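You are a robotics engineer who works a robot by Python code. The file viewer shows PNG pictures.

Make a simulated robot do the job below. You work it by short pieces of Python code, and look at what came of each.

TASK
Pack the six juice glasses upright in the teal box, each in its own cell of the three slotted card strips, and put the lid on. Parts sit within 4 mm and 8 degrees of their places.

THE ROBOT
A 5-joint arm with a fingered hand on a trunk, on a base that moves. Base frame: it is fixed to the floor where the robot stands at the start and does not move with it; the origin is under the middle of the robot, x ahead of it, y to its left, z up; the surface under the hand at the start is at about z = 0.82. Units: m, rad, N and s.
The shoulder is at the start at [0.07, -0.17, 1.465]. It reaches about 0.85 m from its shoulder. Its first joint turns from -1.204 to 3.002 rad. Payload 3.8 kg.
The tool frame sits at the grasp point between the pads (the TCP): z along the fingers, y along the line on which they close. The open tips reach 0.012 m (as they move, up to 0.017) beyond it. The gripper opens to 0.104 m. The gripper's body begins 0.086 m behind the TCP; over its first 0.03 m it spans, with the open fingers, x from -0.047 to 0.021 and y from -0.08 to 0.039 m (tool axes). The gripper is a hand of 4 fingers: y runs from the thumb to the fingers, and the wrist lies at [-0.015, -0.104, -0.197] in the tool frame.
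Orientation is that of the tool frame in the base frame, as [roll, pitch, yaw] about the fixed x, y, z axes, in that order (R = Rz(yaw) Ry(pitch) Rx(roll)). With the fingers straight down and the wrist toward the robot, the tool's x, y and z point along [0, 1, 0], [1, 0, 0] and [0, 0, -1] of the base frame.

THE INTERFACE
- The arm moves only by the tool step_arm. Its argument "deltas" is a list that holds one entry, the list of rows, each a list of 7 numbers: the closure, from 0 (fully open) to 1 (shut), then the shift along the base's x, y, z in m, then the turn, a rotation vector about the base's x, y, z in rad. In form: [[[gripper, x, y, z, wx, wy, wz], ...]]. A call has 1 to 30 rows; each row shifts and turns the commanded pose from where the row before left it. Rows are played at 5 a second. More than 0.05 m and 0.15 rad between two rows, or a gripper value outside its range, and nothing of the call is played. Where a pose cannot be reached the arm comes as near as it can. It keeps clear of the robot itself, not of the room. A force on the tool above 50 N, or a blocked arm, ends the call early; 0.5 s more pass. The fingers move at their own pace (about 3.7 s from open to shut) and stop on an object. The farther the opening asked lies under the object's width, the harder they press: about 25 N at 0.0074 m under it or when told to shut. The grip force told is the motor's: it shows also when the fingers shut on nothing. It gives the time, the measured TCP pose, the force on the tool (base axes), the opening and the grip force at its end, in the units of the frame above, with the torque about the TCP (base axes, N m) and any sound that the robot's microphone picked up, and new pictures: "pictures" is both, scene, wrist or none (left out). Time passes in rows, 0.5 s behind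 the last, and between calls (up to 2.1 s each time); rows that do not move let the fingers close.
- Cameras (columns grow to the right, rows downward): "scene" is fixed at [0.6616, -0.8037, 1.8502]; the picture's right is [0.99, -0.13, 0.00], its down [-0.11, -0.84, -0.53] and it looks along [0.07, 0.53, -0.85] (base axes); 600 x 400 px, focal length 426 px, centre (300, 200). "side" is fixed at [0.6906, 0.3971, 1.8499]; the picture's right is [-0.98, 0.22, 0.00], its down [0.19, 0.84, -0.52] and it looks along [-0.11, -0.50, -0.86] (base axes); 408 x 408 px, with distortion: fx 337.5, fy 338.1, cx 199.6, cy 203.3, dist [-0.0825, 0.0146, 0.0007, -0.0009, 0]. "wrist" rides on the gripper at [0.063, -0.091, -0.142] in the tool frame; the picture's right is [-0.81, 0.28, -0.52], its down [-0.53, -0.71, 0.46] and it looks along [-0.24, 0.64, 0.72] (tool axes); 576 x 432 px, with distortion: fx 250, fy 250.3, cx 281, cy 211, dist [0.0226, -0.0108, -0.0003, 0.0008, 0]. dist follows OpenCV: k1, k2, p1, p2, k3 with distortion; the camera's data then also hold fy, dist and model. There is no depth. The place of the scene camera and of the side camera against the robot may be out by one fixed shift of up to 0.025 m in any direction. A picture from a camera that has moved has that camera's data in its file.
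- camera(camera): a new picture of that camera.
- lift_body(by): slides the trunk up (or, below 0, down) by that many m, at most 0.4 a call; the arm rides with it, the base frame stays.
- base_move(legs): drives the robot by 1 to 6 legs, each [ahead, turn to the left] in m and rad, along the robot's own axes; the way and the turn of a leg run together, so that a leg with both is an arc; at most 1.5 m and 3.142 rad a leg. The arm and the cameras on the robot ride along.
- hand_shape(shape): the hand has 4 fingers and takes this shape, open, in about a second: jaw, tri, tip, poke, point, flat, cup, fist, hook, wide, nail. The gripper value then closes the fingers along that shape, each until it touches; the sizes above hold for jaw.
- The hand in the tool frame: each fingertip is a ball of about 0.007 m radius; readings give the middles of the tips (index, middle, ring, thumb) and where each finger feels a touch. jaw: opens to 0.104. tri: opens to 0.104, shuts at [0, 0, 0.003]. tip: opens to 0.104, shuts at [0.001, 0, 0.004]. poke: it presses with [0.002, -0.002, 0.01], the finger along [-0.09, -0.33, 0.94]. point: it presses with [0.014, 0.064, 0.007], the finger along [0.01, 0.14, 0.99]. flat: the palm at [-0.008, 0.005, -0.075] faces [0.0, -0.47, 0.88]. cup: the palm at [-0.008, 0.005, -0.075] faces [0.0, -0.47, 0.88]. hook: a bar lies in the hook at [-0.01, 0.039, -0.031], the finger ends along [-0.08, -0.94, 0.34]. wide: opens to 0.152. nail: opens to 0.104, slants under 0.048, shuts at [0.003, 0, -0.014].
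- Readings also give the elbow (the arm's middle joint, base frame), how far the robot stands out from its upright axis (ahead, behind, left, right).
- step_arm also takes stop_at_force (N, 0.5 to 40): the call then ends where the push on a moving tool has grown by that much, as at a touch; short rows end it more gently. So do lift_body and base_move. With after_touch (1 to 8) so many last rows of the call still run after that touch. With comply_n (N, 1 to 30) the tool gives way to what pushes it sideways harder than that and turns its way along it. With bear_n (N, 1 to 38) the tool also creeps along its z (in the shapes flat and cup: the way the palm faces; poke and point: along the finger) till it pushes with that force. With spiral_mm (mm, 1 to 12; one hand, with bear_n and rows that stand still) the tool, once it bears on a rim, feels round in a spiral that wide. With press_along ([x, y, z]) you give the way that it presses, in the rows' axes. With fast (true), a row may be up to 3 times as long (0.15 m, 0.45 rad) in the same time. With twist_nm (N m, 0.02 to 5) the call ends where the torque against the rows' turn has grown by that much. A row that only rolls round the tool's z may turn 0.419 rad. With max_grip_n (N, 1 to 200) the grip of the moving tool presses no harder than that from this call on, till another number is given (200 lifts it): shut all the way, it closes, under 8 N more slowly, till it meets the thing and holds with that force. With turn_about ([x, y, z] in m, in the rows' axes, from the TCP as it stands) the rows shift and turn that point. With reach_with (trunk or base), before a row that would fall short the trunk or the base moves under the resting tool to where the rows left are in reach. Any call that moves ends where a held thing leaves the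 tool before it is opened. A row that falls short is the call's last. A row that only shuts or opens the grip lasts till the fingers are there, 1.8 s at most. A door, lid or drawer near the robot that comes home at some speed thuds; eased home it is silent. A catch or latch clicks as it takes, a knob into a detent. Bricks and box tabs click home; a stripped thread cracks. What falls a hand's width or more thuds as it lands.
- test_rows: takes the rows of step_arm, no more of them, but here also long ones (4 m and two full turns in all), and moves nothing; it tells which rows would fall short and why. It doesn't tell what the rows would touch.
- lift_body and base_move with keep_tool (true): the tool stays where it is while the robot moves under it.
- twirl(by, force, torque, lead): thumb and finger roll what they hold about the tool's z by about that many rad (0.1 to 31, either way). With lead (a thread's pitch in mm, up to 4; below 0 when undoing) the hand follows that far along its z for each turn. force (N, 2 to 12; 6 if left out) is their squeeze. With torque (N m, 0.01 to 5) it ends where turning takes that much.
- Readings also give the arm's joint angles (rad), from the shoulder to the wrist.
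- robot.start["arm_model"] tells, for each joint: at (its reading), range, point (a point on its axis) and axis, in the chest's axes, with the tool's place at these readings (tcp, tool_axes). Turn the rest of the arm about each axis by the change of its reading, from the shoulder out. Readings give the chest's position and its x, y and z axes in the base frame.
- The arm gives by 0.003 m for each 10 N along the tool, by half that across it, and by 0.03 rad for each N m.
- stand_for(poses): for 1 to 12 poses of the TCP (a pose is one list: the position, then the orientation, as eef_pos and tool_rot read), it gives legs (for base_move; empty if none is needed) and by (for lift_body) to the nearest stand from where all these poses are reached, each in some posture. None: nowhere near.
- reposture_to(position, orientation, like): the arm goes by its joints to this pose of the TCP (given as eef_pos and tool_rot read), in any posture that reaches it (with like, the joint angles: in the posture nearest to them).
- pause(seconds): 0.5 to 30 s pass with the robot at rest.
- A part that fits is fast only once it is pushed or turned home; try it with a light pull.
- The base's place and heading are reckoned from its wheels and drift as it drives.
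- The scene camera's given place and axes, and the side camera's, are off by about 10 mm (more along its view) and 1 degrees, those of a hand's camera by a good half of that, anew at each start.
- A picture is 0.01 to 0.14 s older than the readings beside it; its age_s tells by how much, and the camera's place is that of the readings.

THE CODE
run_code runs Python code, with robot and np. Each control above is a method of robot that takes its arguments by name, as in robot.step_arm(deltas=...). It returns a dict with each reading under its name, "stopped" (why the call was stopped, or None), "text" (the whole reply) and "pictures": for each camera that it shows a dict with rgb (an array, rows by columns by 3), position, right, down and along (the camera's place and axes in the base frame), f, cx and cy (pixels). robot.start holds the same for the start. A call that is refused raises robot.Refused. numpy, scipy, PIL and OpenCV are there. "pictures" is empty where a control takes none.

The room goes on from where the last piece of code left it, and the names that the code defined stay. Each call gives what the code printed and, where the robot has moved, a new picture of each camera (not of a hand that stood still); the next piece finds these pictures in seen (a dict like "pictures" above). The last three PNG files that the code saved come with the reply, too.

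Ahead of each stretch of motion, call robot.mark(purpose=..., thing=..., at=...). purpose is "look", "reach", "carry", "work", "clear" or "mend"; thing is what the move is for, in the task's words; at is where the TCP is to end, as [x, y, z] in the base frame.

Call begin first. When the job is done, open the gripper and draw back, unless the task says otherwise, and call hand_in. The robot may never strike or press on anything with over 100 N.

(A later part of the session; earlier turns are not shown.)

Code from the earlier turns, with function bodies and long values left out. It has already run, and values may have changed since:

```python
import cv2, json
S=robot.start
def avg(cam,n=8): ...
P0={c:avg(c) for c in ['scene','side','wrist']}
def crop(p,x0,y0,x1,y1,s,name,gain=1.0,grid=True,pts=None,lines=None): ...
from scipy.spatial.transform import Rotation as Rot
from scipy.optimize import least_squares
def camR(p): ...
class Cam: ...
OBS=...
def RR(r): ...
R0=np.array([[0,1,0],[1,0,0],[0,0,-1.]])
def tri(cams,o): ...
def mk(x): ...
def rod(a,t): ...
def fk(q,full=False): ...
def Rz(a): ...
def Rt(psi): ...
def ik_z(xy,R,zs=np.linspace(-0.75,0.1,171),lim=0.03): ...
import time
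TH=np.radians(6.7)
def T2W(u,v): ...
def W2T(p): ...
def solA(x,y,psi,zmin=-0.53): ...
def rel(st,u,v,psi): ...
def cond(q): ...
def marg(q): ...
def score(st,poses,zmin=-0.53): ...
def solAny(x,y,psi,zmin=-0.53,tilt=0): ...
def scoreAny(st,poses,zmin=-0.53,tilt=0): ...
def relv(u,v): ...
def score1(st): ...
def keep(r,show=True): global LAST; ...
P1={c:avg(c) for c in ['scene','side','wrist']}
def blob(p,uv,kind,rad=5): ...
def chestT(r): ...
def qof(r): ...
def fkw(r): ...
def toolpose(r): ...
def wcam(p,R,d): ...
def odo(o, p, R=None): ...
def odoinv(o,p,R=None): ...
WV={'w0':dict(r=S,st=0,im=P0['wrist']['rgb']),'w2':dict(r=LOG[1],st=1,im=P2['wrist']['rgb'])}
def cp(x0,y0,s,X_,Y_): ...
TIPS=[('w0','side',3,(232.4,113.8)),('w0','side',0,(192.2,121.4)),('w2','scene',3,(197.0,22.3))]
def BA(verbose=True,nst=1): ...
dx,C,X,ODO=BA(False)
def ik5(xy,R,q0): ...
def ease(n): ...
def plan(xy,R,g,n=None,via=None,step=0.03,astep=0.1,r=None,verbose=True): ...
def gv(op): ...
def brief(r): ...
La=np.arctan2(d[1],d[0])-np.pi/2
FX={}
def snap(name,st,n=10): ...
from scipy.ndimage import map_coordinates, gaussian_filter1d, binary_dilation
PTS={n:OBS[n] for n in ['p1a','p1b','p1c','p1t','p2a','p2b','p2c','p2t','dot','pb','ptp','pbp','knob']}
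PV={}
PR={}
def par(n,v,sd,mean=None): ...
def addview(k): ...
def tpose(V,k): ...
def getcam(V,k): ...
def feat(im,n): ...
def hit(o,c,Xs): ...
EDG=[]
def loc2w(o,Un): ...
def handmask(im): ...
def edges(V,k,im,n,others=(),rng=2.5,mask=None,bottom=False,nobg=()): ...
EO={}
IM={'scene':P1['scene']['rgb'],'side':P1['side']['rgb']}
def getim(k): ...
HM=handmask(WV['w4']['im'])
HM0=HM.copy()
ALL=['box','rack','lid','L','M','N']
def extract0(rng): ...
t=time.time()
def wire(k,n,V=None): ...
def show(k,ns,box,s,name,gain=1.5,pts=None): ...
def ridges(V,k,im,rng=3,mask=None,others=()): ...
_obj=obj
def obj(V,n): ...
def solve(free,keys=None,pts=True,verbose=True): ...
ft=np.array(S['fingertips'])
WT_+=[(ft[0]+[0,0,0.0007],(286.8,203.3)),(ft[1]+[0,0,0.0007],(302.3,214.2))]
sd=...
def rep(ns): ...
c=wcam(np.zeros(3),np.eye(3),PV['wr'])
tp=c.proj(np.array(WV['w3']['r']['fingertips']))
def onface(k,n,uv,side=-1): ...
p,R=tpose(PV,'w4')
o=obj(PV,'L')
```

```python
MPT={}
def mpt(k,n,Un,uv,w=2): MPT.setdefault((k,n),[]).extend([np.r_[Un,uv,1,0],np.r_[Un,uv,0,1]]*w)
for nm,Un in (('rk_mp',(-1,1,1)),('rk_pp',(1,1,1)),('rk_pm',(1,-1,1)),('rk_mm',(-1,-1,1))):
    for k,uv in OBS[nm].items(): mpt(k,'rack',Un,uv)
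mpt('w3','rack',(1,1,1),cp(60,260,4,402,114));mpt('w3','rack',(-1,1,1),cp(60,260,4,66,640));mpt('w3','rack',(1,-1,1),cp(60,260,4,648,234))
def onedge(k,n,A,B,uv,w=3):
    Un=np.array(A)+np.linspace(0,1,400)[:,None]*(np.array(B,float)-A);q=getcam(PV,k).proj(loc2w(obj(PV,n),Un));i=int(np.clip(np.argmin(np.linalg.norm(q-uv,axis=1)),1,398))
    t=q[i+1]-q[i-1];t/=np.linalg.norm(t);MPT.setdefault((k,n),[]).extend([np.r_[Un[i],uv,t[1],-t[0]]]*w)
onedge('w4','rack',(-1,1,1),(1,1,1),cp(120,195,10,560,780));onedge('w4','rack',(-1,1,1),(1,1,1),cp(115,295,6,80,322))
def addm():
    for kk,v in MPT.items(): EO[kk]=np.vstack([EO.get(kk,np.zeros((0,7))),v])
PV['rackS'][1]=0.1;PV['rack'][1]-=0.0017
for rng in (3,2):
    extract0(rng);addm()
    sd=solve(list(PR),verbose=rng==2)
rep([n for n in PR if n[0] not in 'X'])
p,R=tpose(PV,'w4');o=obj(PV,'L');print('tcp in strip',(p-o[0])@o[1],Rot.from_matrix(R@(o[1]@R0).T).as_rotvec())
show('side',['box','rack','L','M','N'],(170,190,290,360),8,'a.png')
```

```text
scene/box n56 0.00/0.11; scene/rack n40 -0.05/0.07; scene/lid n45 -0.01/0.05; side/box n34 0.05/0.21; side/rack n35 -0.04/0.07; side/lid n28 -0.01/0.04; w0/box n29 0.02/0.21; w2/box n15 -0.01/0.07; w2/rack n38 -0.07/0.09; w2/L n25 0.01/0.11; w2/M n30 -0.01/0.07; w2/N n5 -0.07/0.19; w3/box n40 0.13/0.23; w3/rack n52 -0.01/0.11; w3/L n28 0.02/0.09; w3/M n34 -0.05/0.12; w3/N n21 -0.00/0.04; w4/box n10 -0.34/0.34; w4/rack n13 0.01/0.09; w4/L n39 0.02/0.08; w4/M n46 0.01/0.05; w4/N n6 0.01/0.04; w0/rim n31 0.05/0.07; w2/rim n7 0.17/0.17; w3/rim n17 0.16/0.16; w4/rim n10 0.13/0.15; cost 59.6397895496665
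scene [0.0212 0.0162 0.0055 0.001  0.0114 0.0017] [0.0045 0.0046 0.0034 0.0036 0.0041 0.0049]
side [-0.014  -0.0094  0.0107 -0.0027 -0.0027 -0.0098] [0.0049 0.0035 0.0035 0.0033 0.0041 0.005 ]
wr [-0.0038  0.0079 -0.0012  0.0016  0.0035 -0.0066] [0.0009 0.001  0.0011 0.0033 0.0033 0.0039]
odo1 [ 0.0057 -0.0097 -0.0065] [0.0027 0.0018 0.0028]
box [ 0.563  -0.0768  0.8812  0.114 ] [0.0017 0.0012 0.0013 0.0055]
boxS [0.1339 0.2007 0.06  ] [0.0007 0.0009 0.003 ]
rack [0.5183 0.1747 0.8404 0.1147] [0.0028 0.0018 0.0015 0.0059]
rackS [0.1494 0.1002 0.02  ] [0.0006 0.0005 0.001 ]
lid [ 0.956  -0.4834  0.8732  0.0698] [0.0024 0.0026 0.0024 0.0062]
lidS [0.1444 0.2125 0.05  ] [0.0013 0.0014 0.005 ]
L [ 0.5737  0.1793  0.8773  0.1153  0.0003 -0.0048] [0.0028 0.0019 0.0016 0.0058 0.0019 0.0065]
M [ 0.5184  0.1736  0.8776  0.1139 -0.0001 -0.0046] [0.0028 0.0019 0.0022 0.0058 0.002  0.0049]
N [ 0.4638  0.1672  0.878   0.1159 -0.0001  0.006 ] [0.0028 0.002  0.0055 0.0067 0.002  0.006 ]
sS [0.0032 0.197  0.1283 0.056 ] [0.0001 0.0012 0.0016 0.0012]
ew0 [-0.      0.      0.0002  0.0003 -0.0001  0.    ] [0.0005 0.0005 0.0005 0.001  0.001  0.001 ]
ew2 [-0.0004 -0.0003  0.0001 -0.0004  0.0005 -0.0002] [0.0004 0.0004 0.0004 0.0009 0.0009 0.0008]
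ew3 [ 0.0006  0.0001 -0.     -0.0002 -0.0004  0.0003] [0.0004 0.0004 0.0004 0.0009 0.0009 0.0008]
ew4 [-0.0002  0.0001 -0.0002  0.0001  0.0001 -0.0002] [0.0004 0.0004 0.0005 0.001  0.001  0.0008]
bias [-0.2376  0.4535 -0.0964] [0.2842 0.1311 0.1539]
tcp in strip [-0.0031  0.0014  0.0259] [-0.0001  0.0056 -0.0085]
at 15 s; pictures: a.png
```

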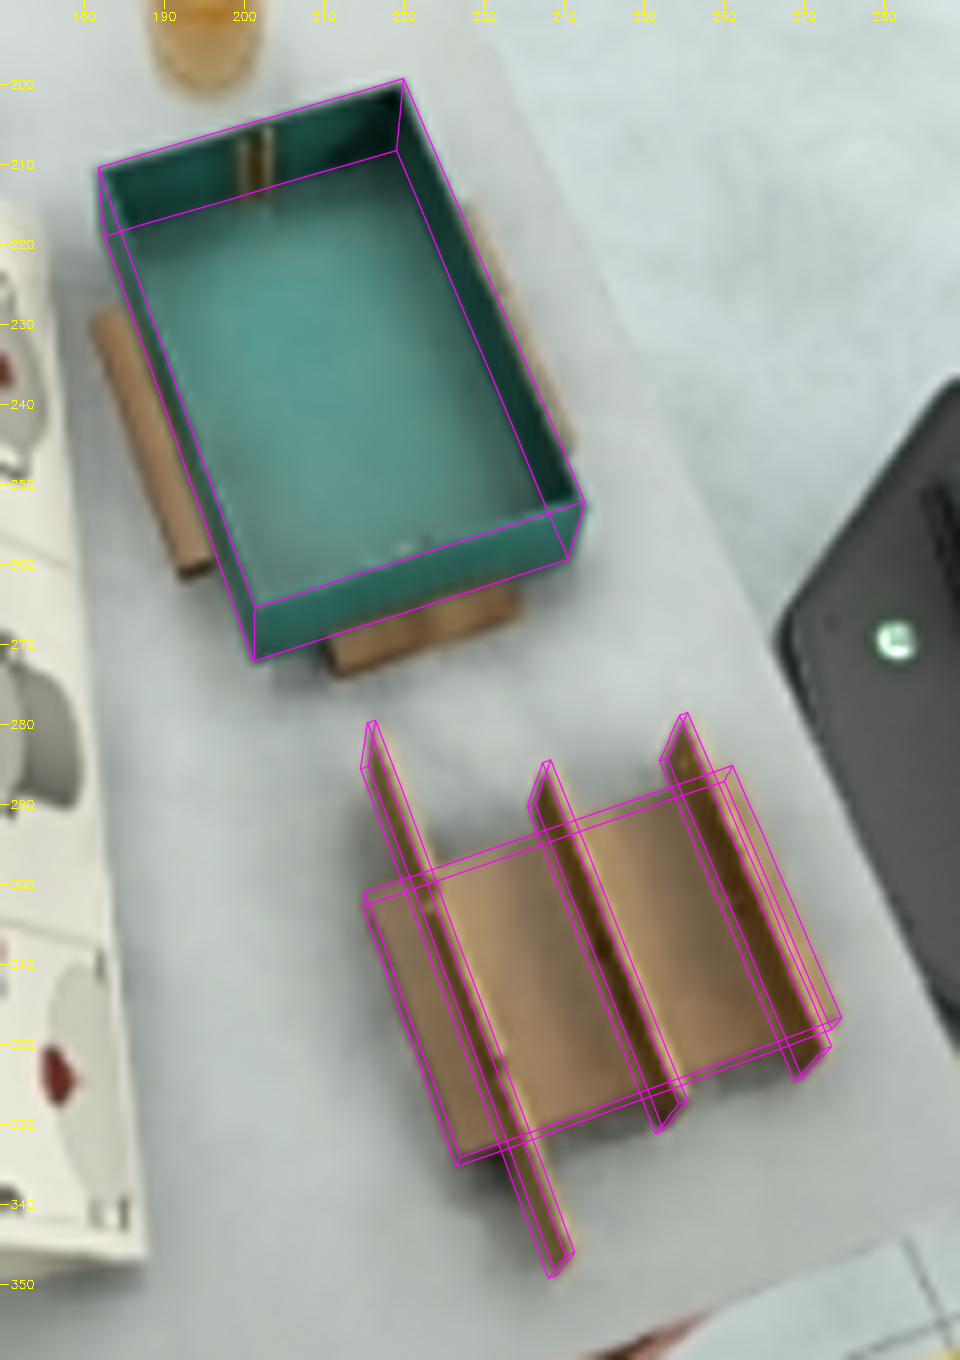

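```python
ST=1
def O(): return PV['odo%d'%ST]
def now(): return odo(O(),*toolpose(LAST))
def goto(xy,R,g,go=True,cur=None,via=None,**kw):
    """true-frame target; cur = true pose of the tool now, if measured"""
    pc,Rc_=cur or now(); pf,Rf=fkw(LAST); M=Rz(-O()[2])
    f=lambda a:pf+M@(np.r_[a[:2],pc[2]]-pc)
    Rg=M@(R@Rc_.T)@M.T@Rf
    sk={k:kw.pop(k) for k in list(kw) if k in('max_grip_n','stop_at_force')}
    rows,ps=plan(f(xy),Rg,g,via=None if via is None else f(via),**kw)
    t=robot.test_rows(deltas=rows)['text'].split('\n')[0]
    if 'every row' not in t: raise RuntimeError(t)
    if go:
        brief(robot.step_arm(deltas=rows,**sk)); p,Rn=now(); print('err',(p[:2]-xy[:2])*1000,Rot.from_matrix(Rn@R.T).as_rotvec(),'z',p[2])
    return rows,ps
def toz(z,**kw): return brief(robot.lift_body(by=float(z-now()[0][2]),**kw))
def mark(pur,thing,at): robot.mark(purpose=pur,thing=thing,at=[float(v) for v in odoinv(O(),at)])
o=obj(PV,'L');pg=o[0]+o[1]@[0.0005,-0.001,-0.011]
mark('reach','long slotted card strip',pg)
goto(pg,Rt(PV['L'][3]),gv(0.022),cur=tpose(PV,'w4'))
toz(pg[2])
snap('w5',1)
crop(WV['w5']['im'],100,160,400,400,4,'a.png',1.6)
```

```text
n 2 z [0.905 0.906] q [-1.0753  2.4808  2.073  -0.6811  2.6365] marg 0.071 cond 0.221
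{'stopped': None, 'clock': 15.6, 'eef_pos': [0.5691, 0.1871, 0.9061], 'tool_rot': [-3.14, -0.002, 1.693], 'force': [0.6, 0.7, 0.5], 'wrist_torque': [-0.01, -0.01, 0.0], 'opening': 0.0239, 'finger_force': 2.7, 'fingertips': [[0.0085, 0.0177, 0.0041], [-0.0085, 0.0184, 0.0034], [-0.0252, -0.0071, -0.0556], [0.0004, -0.0171, 0.0017]], 'joint angles': [-1.077, 2.484, 0.0, 2.068, 0.0, -0.677, 2.639], "joints allow a turn about the tool's z of": [0.0, 0.0], 'trunk travel left (down, up)': [-0.727, 0.213], 'chest position': [0.0204, 0.3449, 1.2749]}
err [ 0.8438 -0.764 ] [0.001  0.0014 0.0002] z 0.9061327819729295
{'stopped': None, 'clock': 16.5, 'eef_pos': [0.5684, 0.1882, 0.8653], 'tool_rot': [-3.14, 0.0, 1.693], 'force': [-0.5, 0.1, 0.4], 'wrist_torque': [0.04, -0.02, -0.03], 'opening': 0.02, 'finger_force': 0.1, 'fingertips': [[0.0085, 0.0177, 0.0041], [-0.0085, 0.0179, 0.0039], [-0.025, -0.0066, -0.0548], [-0.0001, -0.0181, 0.0033]], 'joint angles': [-1.077, 2.484, 0.0, 2.068, 0.0, -0.677, 2.639], 'trunk travel left (down, up)': [-0.687, 0.253], 'chest position': [0.0221, 0.3452, 1.2338]}
at 16 s; pictures: scene, wrist, side, a.png
```

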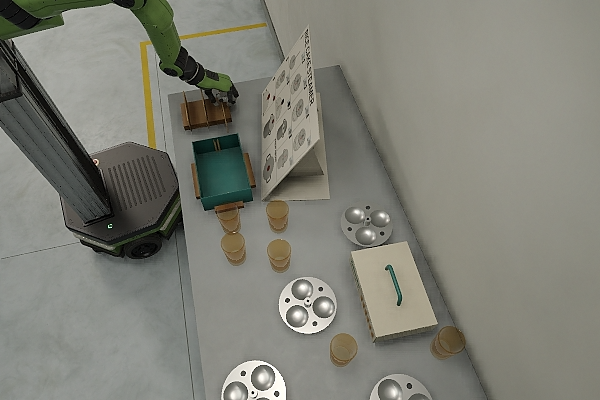

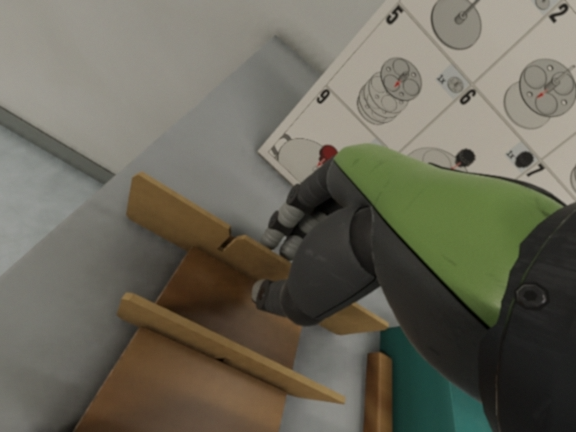

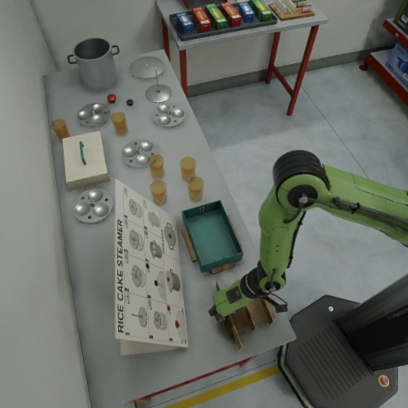

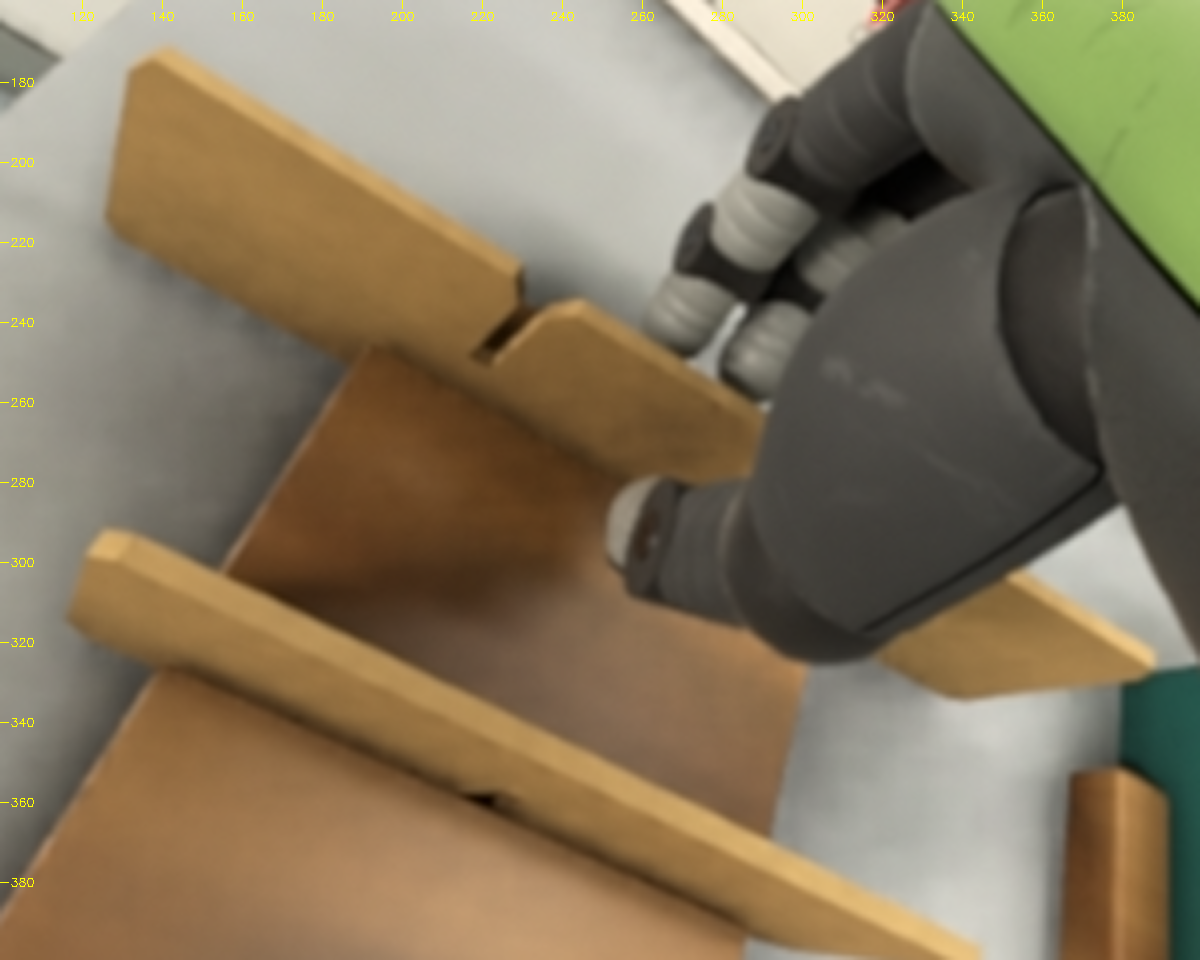

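```python
def handmask2(im,extra=None):
    im=cv2.GaussianBlur(np.array(im,np.float32),(0,0),1);mx=im.max(2);mn=im.min(2)
    big=binary_dilation(HM0,iterations=12)
    m=big&(((mx-mn)<0.14*mx)&(mx<75)|((im[...,1]>im[...,2]*1.5)&(im[...,1]>im[...,0]*1.1)))
    m=binary_dilation(m,iterations=5); m[:,500:]|=HM[:,500:]
    return m
def vmask(k):
    m=handmask2(WV[k]['im']).astype(np.uint8);c=wcam(np.zeros(3),np.eye(3),PV['wr'])
    for t in c.proj(np.array(WV[k]['r']['fingertips'])): cv2.circle(m,(int(t[0]),int(t[1])),17,1,-1)
    return m>0
def exv(k,ns,rng,others=None,nobg=('rack',)):
    m=vmask(k);others=others or [n for n in ns if n!='rim']
    for n in ns:
        st_=n[0] in 'LMN'
        EO[k,n]=ridges(PV,k,getim(k),rng,m,others) if n=='rim' else edges(PV,k,getim(k),n,others,rng,m,bottom=st_,nobg=nobg if st_ else ())
addview('w5')
for rng in (4,2):
    exv('w5',['box','rack','L','M','rim'],rng); sd=solve(list(PR),verbose=rng==2)
rep(['wr','odo1','box','boxS','L','M','N','sS','ew5'])
p,R=tpose(PV,'w5');o=obj(PV,'L');e=(p-o[0])@o[1];print('tcp in strip',e,Rot.from_matrix(R@(o[1]@R0).T).as_rotvec())
for nm,(a,b) in dict(mouthL=(516,275),neckL=(521,303),botL=(470,355),botR=(491,367),neckR=(545,316),mouthR=(577,310)).items(): print(nm,onface('w5','L',cp(100,160,4,a,b))*1000)
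Z=lambda g,n=1:[[[g,0,0,0,0,0,0]]*n]
if abs(e[0])<0.002:
    brief(robot.step_arm(deltas=Z(1.0),max_grip_n=15))
    snap('w6',1);crop(WV['w6']['im'],100,160,400,400,4,'a.png',1.6)
```

```text
scene/box n56 -0.00/0.12; scene/rack n40 -0.05/0.07; scene/lid n45 -0.01/0.05; side/box n34 0.05/0.23; side/rack n35 -0.04/0.07; side/lid n28 -0.00/0.04; w0/box n29 0.02/0.21; w2/box n15 -0.01/0.08; w2/rack n38 -0.06/0.09; w2/L n25 -0.03/0.13; w2/M n30 -0.01/0.06; w2/N n5 -0.07/0.16; w3/box n40 0.13/0.23; w3/rack n52 -0.03/0.10; w3/L n28 -0.01/0.12; w3/M n34 -0.07/0.15; w3/N n21 -0.00/0.04; w4/box n10 -0.32/0.32; w4/rack n13 -0.06/0.10; w4/L n39 0.03/0.07; w4/M n46 -0.01/0.06; w4/N n6 0.00/0.05; w0/rim n31 0.05/0.07; w2/rim n7 0.17/0.17; w3/rim n17 0.14/0.14; w4/rim n10 0.08/0.08; w5/rack n7 0.08/0.08; w5/L n56 0.03/0.10; w5/M n52 0.01/0.08; w5/rim n3 0.09/0.09; cost 65.06724843484756
wr [-0.0039  0.0079 -0.001   0.002   0.0037 -0.0064] [0.0009 0.001  0.0011 0.0032 0.0031 0.0039]
odo1 [ 0.0057 -0.0108 -0.0063] [0.0027 0.0016 0.0028]
box [ 0.5631 -0.0771  0.8819  0.114 ] [0.0017 0.0011 0.0012 0.0055]
boxS [0.1338 0.2003 0.06  ] [0.0007 0.0008 0.003 ]
L [ 0.5737  0.1783  0.8781  0.1154  0.0006 -0.0072] [0.0028 0.0017 0.0013 0.0057 0.0018 0.0051]
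M [ 0.5185  0.1727  0.8783  0.1138 -0.0001 -0.0045] [0.0028 0.0017 0.0019 0.0057 0.0019 0.0036]
N [ 0.4642  0.1663  0.879   0.116  -0.0001  0.0057] [0.0028 0.0018 0.0053 0.0067 0.002  0.0057]
sS [0.0032 0.1968 0.1281 0.0563] [0.0001 0.001  0.0014 0.0008]
ew5 [-0.0001 -0.0002 -0.0004  0.     -0.      0.0003] [0.0003 0.0003 0.0004 0.0009 0.0009 0.0008]
tcp in strip [ 0.0016 -0.0015 -0.0133] [-0.0013  0.0084  0.0005]
mouthL [-1.5869 39.2804  1.0764]
neckL [-1.5869 35.7484 -5.0671]
botL [ -1.5869  35.7117 -28.4314]
botR [ -1.5869  31.5974 -28.3897]
neckR [-1.5869 31.5962 -4.6999]
mouthR [-1.5869 28.8328  1.5905]
{'stopped': None, 'clock': 18.0, 'eef_pos': [0.5687, 0.189, 0.8651], 'tool_rot': [3.141, 0.0, 1.691], 'force': [-0.6, -0.1, 0.2], 'mean force': [0.06, -0.09, 0.05], 'wrist_torque': [-0.01, -0.01, -0.06], 'opening': 0.0, 'finger_force': 15.4, 'fingertips': [[0.0105, 0.0036, 0.0058], [-0.0083, 0.0048, 0.0028], [-0.0249, -0.0071, -0.0616], [-0.0006, -0.0086, 0.0029]], 'touch': [[0.01, 0.0003, 0.0053], [-0.0081, 0.0002, 0.0029], None, [-0.0002, -0.0027, 0.0034]], 'joint angles': [-1.079, 2.485, 0.0, 2.068, 0.0, -0.679, 2.641], "joints allow a turn about the tool's z of": [0.0, 0.0], 'trunk travel left (down, up)': [-0.687, 0.253], 'chest position': [0.0203, 0.3447, 1.2348]}
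at 18 s; pictures: scene, wrist, side, a.png
```

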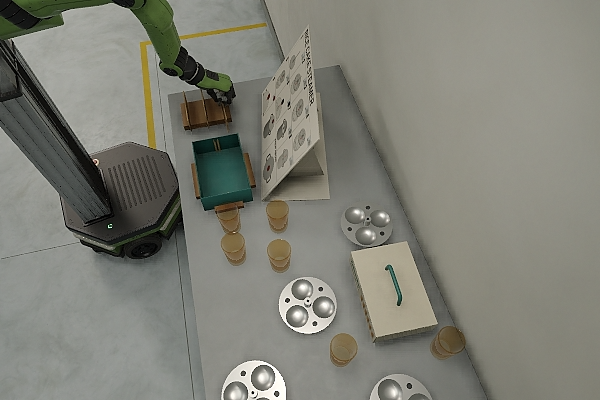

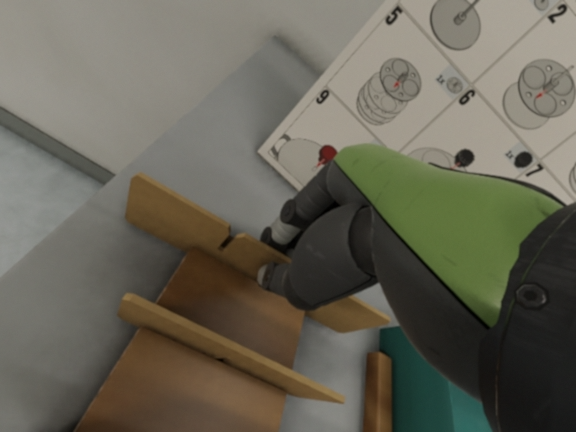

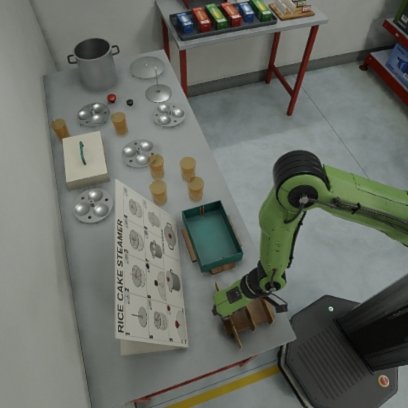

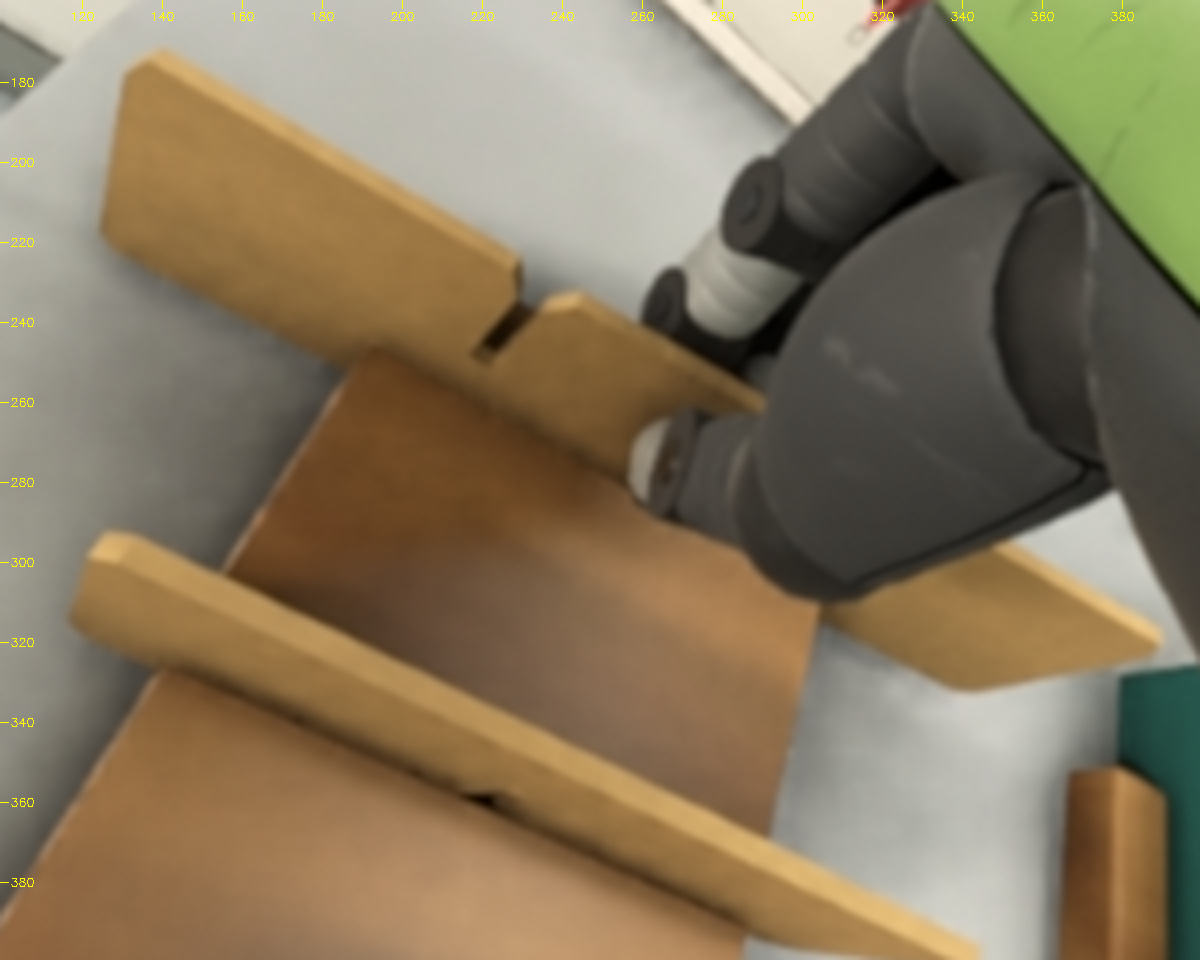

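```python
mark('carry','long slotted card strip',np.r_[PV['box'][:2],0.867])
toz(1.003)
snap('w7',1,16);addview('w7')
def setobj(n,p,R,sdp=0.01,sdr=0.1):
    yaw=np.arctan2(-R[0,1],R[1,1]);w=Rot.from_matrix(Rz(-yaw)@R).as_rotvec();par(n,np.r_[p,yaw+w[2],w[:2]],np.r_[np.zeros(3)+sdp,np.zeros(3)+sdr])
def inhand(k,n):
    p,R=tpose(PV,k);o=obj(PV,n);return R.T@(o[0]-p),R.T@o[1]
def fithand(k,n,H,rngs=(6,4,2.5,2),touch=True,sdp=0.002):
    p,R=tpose(PV,k);setobj(n,p+R@H[0],R@H[1],sdp)
    for rng in rngs:
        EO[k,n]=edges(PV,k,getim(k),n,(),rng,vmask(k),bottom=True);s_=solve([n],[(k,n)],False,rng==rngs[-1])
    H2=inhand(k,n);print('in hand',H2[0]*1000,'rot',Rot.from_matrix(H2[1]@R0).as_rotvec(),'sd',s_[n]);return H2
H5=inhand('w5','L');print(H5[0]*1000,Rot.from_matrix(H5[1]@R0).as_rotvec())
HL=fithand('w7','L_7',H5)
show('w7',['L_7'],(100,160,420,400),4,'a.png')
crop(FX['w7']['scene'],170,10,270,110,10,'b.png',1.3,lines=wire('scene','L_7'))
```

```text
{'stopped': None, 'clock': 20.1, 'eef_pos': [0.5687, 0.1877, 1.0021], 'tool_rot': [-3.14, 0.0, 1.693], 'force': [-0.5, 0.1, -0.3], 'wrist_torque': [0.0, -0.01, 0.02], 'opening': 0.0, 'finger_force': 14.9, 'fingertips': [[0.0096, 0.0037, 0.0047], [-0.009, 0.0059, 0.0041], [-0.0247, -0.0035, -0.0665], [-0.0006, -0.0086, 0.0029]], 'touch': [[0.0091, -0.0012, 0.0034], [-0.0086, 0.0013, 0.0028], None, [0.0005, -0.0032, 0.0022]], 'joint angles': [-1.079, 2.487, 0.0, 2.068, 0.0, -0.677, 2.641], 'trunk travel left (down, up)': [-0.825, 0.115], 'chest position': [0.0213, 0.3453, 1.3733]}
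[  1.5234  -1.6883 -13.2953] [-0.0085  0.0003  0.0005]
w7/L_7 n64 -0.01/0.15; cost 10.648790133021523
in hand [  1.465    2.2397 -16.048 ] rot [ 0.134  -0.0012 -0.0931] sd [0.0003 0.0005 0.0006 0.0044 0.0077 0.0042]
at 20 s; pictures: scene, wrist, side, a.png, b.png
```

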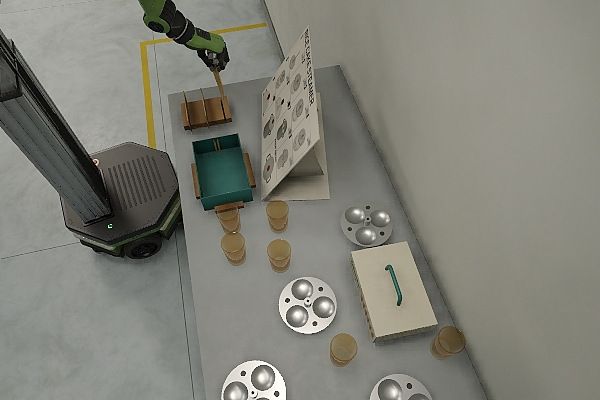

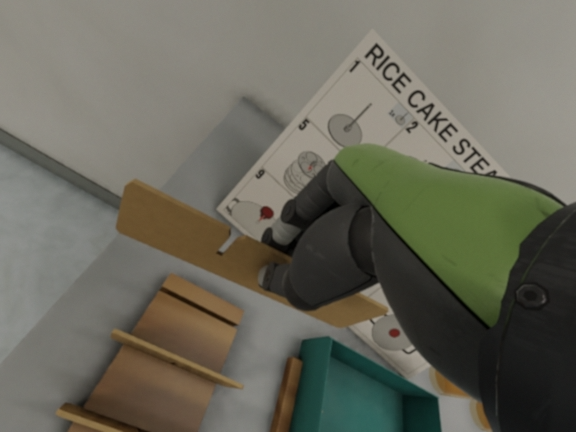

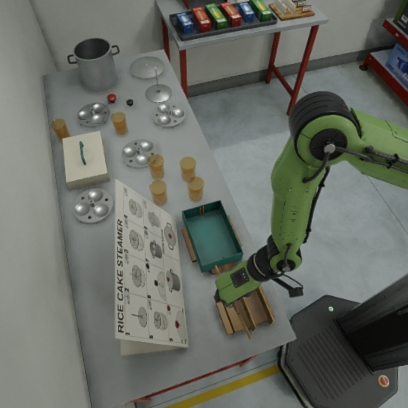

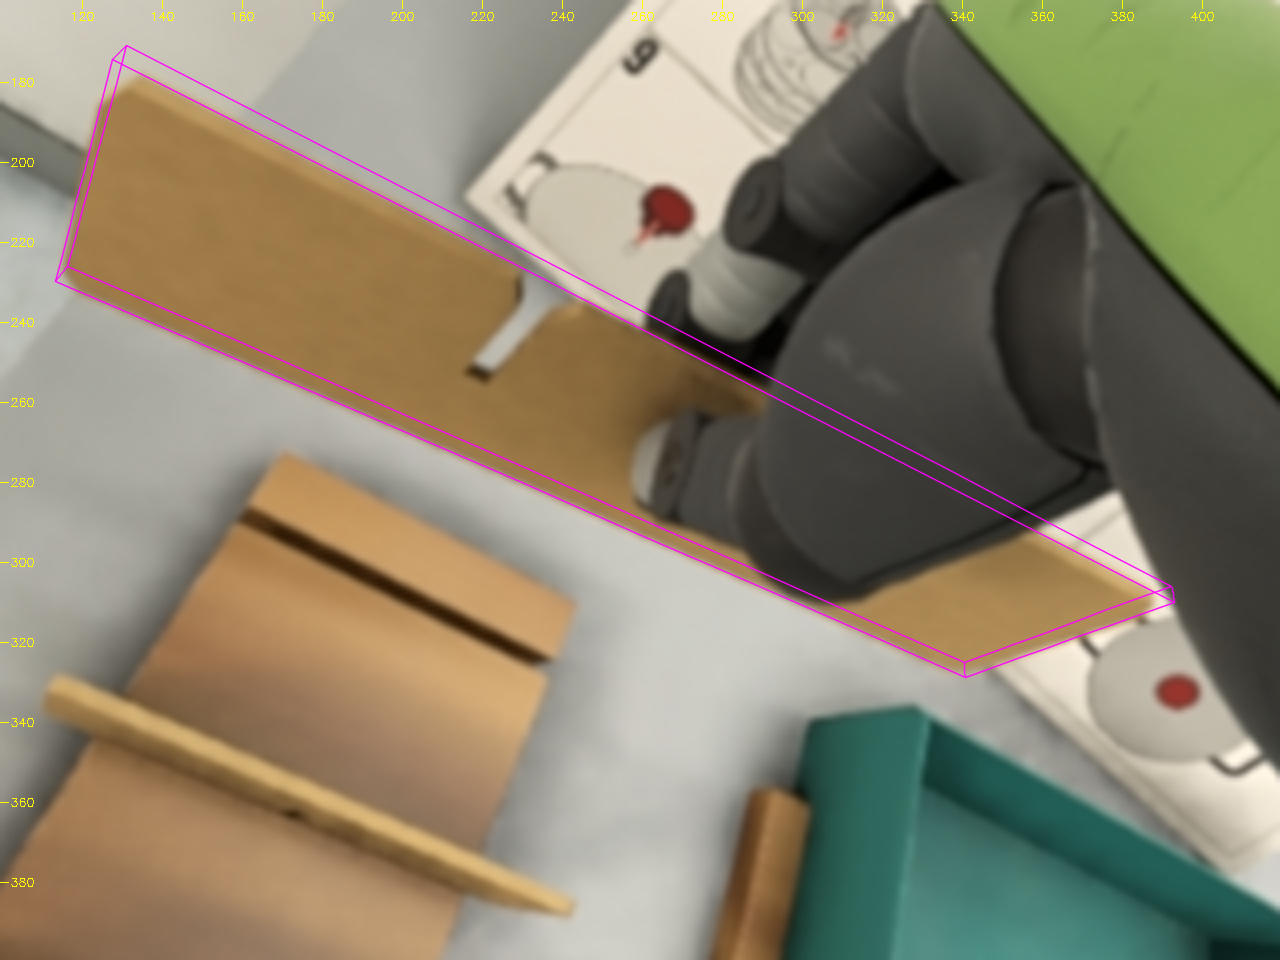

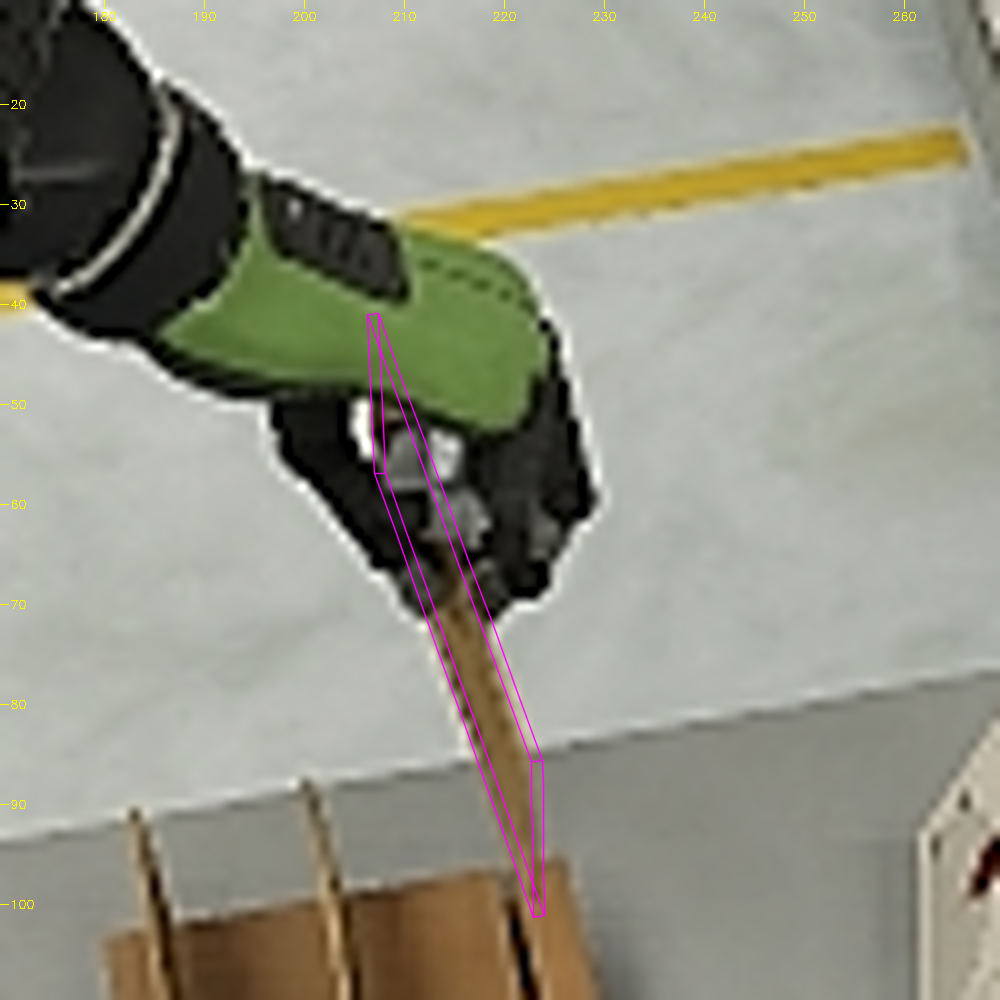

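```python
def Hguess(pos,rv): return np.array(pos),Rot.from_rotvec(rv).as_matrix()@R0
HL=fithand('w7','L_7',Hguess([0.0015,-0.0005,-0.0133],[0.07,0,-0.09]),rngs=(4,2.5,2))
for rng in (3,2):
    exv('w7',['box','rack','M','N','rim'],rng,others=['box','rack','M','N','L_7'])
    EO['w7','L_7']=edges(PV,'w7',getim('w7'),'L_7',(),2,vmask('w7'),bottom=True)
    sd=solve(list(PR),verbose=rng==2)
rep(['wr','odo1','box','boxS','L','M','N','sS','ew7','L_7'])
HL=inhand('w7','L_7');print(HL[0]*1000,Rot.from_matrix(HL[1]@R0).as_rotvec())
show('w7',['L_7','box'],(100,160,460,432),4,'a.png')
crop(FX['w7']['scene'],190,40,250,110,14,'b.png',1.3,lines=wire('scene','L_7'))
crop(FX['w7']['side'],205,260,275,350,12,'c.png',1.5,lines=wire('side','L_7'))
```

```text
w7/L_7 n73 0.06/0.11; cost 4.629075258616135
in hand [  1.675    1.1261 -13.3947] rot [ 0.0946 -0.0048 -0.0902] sd [0.0002 0.0004 0.0005 0.0035 0.006  0.0034]
scene/box n56 -0.00/0.11; scene/rack n40 -0.03/0.05; scene/lid n45 -0.01/0.05; side/box n34 0.04/0.23; side/rack n35 -0.04/0.07; side/lid n28 -0.00/0.04; w0/box n29 0.01/0.19; w2/box n15 -0.10/0.10; w2/rack n38 -0.04/0.06; w2/L n25 -0.01/0.12; w2/M n30 -0.03/0.07; w2/N n5 -0.05/0.07; w3/box n40 0.07/0.21; w3/rack n52 -0.05/0.08; w3/L n28 0.00/0.11; w3/M n34 -0.12/0.14; w3/N n21 0.00/0.04; w4/box n10 -0.87/0.87; w4/rack n13 -0.02/0.07; w4/L n39 0.03/0.06; w4/M n46 -0.01/0.07; w4/N n6 0.01/0.07; w0/rim n31 0.04/0.06; w2/rim n7 0.14/0.14; w3/rim n17 0.09/0.10; w4/rim n10 0.06/0.09; w5/rack n7 0.11/0.11; w5/L n56 0.03/0.09; w5/M n52 0.01/0.09; w5/rim n3 0.19/0.19; w7/L_7 n73 0.05/0.11; w7/box n38 0.17/0.30; w7/rack n42 -0.01/0.06; w7/M n36 -0.04/0.10; w7/N n10 -0.02/0.08; w7/rim n13 0.20/0.20; cost 81.7648173189693
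wr [-0.004   0.008  -0.0009  0.0019  0.0032 -0.008 ] [0.0008 0.0009 0.0009 0.0025 0.0024 0.0028]
odo1 [ 0.005  -0.0108 -0.0058] [0.0018 0.0013 0.0026]
box [ 0.5625 -0.0776  0.8817  0.1156] [0.0011 0.0009 0.0011 0.0038]
boxS [0.1335 0.2001 0.0601] [0.0006 0.0007 0.003 ]
L [ 0.5726  0.1782  0.8786  0.1174  0.0003 -0.005 ] [0.0017 0.0013 0.0011 0.004  0.0018 0.0045]
M [ 0.5175  0.1729  0.8798  0.1161 -0.0001 -0.0045] [0.0016 0.0013 0.0016 0.004  0.0019 0.0034]
N [ 0.4633  0.1665  0.8803  0.1178 -0.0003  0.0037] [0.0017 0.0014 0.0046 0.0053 0.002  0.0047]
sS [0.0031 0.196  0.1268 0.0558] [0.0001 0.0009 0.0013 0.0006]
ew7 [ 0.      0.0005  0.0001 -0.0001 -0.0001  0.0003] [0.0003 0.0003 0.0003 0.0009 0.0009 0.0007]
L_7 [ 0.5751  0.1797  1.0169  0.2086 -0.0009  0.0999] [0.0016 0.0013 0.0011 0.0052 0.0062 0.0067]
[  1.8207   0.8716 -13.7948] [ 0.0978 -0.0055 -0.0917]
at 20 s; pictures: a.png, b.png, c.png
```

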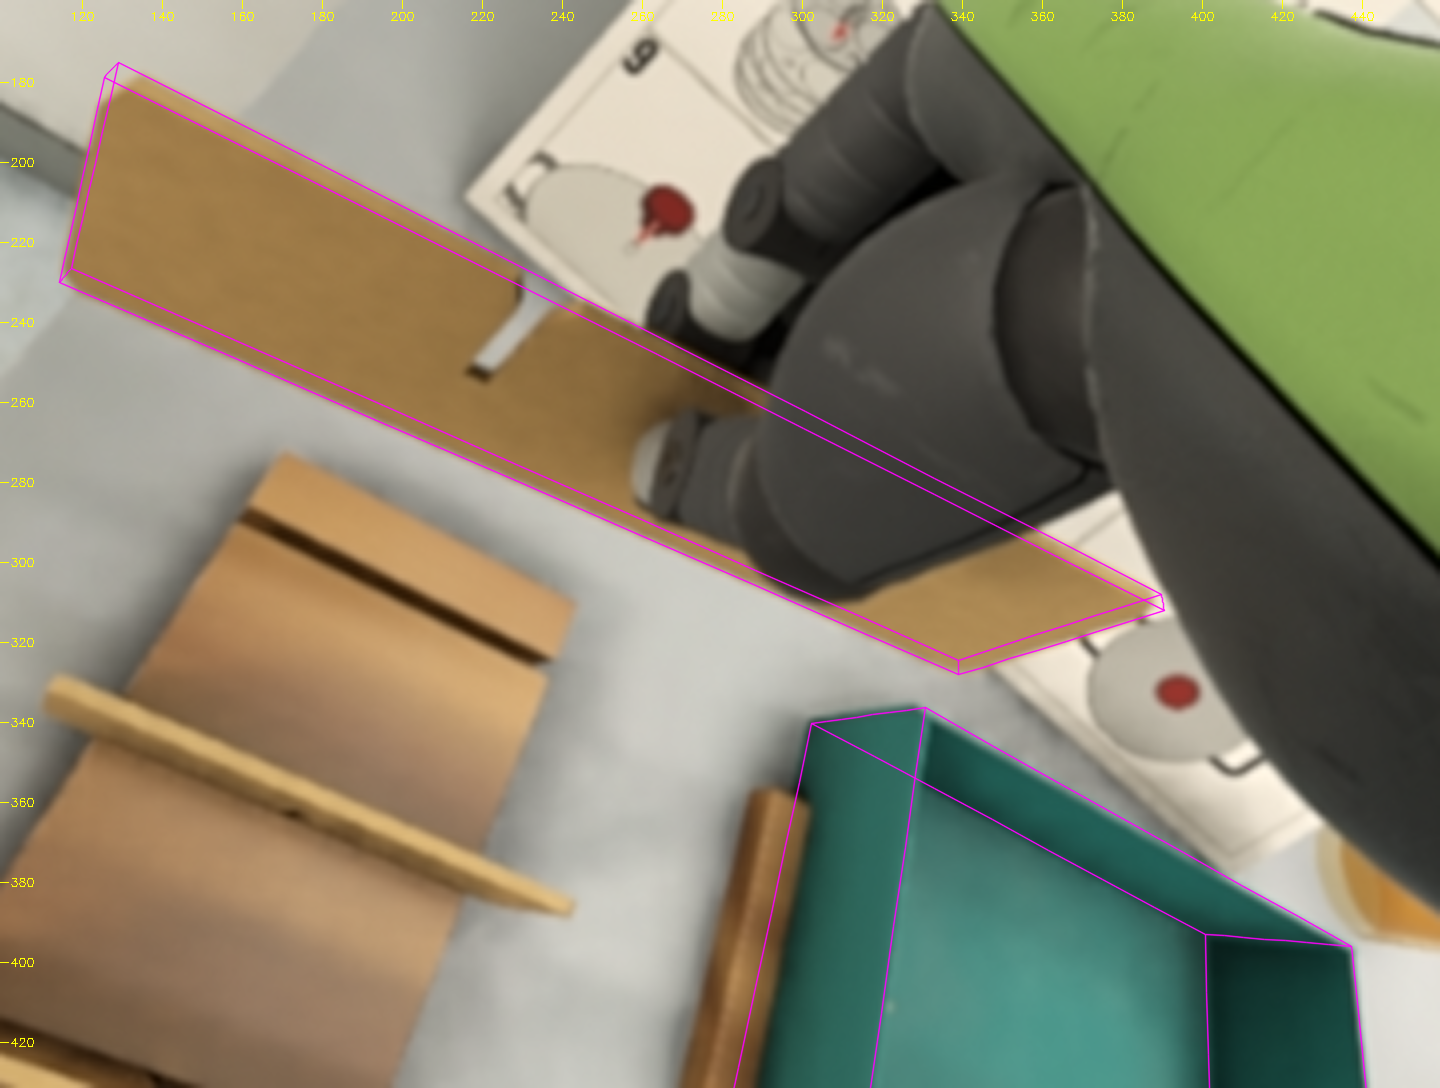

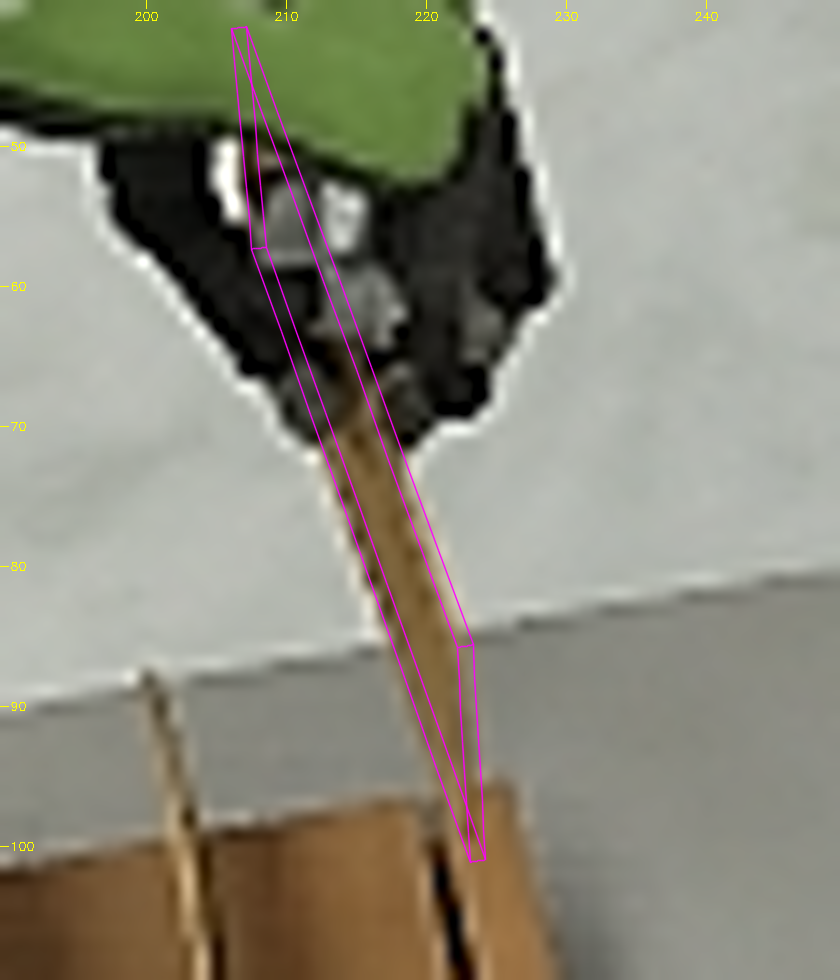

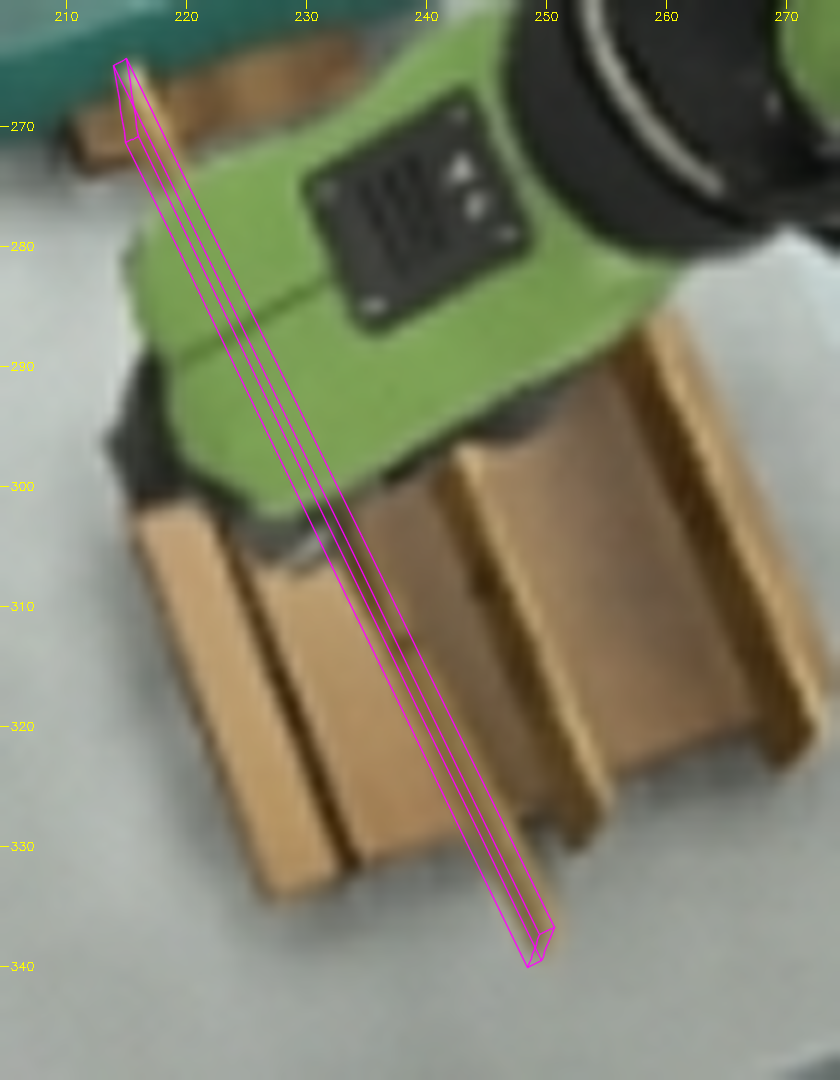

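```python
def fixmask(im):
    im=np.array(im,float);mx=im.max(2);mn=im.min(2)
    return binary_dilation((((mx-mn)<0.2*mx)&(mx<85))|((im[...,1]>im[...,2]*1.4)&(im[...,1]>im[...,0]*1.1)),iterations=2)
def exf(k,n,rng=1.6,cams=('scene','side'),others=('rack',)):
    for c in cams:
        kk=c+':'+k;EO[kk,n]=edges(PV,kk,getim(kk),n,others,rng,fixmask(getim(kk)),bottom=True,nobg=('rack',))
exf('w7','L_7')
for n in 'LMN': EO['side',n]=edges(PV,'side',getim('side'),n,('rack',),1.6,None,bottom=True,nobg=('rack',))
sd=solve(list(PR),verbose=False);rep(['wr','odo1','box','boxS','sS'])
HL=inhand('w7','L_7');print(HL[0]*1000,Rot.from_matrix(HL[1]@R0).as_rotvec())
def toolfor(H,p,R): Rt_=R@H[1].T; return p-Rt_@H[0],Rt_
bo=obj(PV,'box');pg,Rg=toolfor(HL,bo[0]+[0,0,-0.002],bo[1]);print(pg)
rows,ps=goto(pg,Rg,1.0,go=False,cur=tpose(PV,'w7'));print(ps)
```

```text
wr [-0.0037  0.008  -0.0011  0.0006  0.0038 -0.0075] [0.0008 0.0009 0.0009 0.0025 0.0023 0.0028]
odo1 [ 0.0054 -0.0104 -0.0058] [0.0018 0.0013 0.0026]
box [ 0.5624 -0.0776  0.8816  0.1146] [0.0011 0.0009 0.0011 0.0038]
boxS [0.1335 0.2004 0.0601] [0.0006 0.0007 0.003 ]
sS [0.0031 0.1947 0.1257 0.0555] [0.0001 0.0008 0.0012 0.0006]
[  2.3462   0.2642 -14.6416] [ 0.0978 -0.0072 -0.0895]
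[ 0.5636 -0.0798  0.865 ]
n 12 z [1.005 1.006 1.005 1.    0.993 0.984 0.973 0.963 0.954 0.948 0.944 0.941] q [-0.8358  1.5162  1.5631 -0.1679  1.7263] marg 0.088 cond 0.231
[[ 0.5674  0.1785  1.0052]
 [ 0.5668  0.1622  1.0059]
 [ 0.566   0.141   1.0045]
 [ 0.5651  0.1159  1.0003]
 [ 0.564   0.0883  0.9931]
 [ 0.563   0.0595  0.9835]
 [ 0.5619  0.0307  0.9729]
 [ 0.5609  0.0032  0.9626]
 [ 0.56   -0.0219  0.954 ]
 [ 0.5592 -0.0431  0.9476]
 [ 0.5586 -0.0594  0.9436]
 [ 0.5582 -0.0694  0.9415]]
at 20 s; pictures: scene, wrist, side
```

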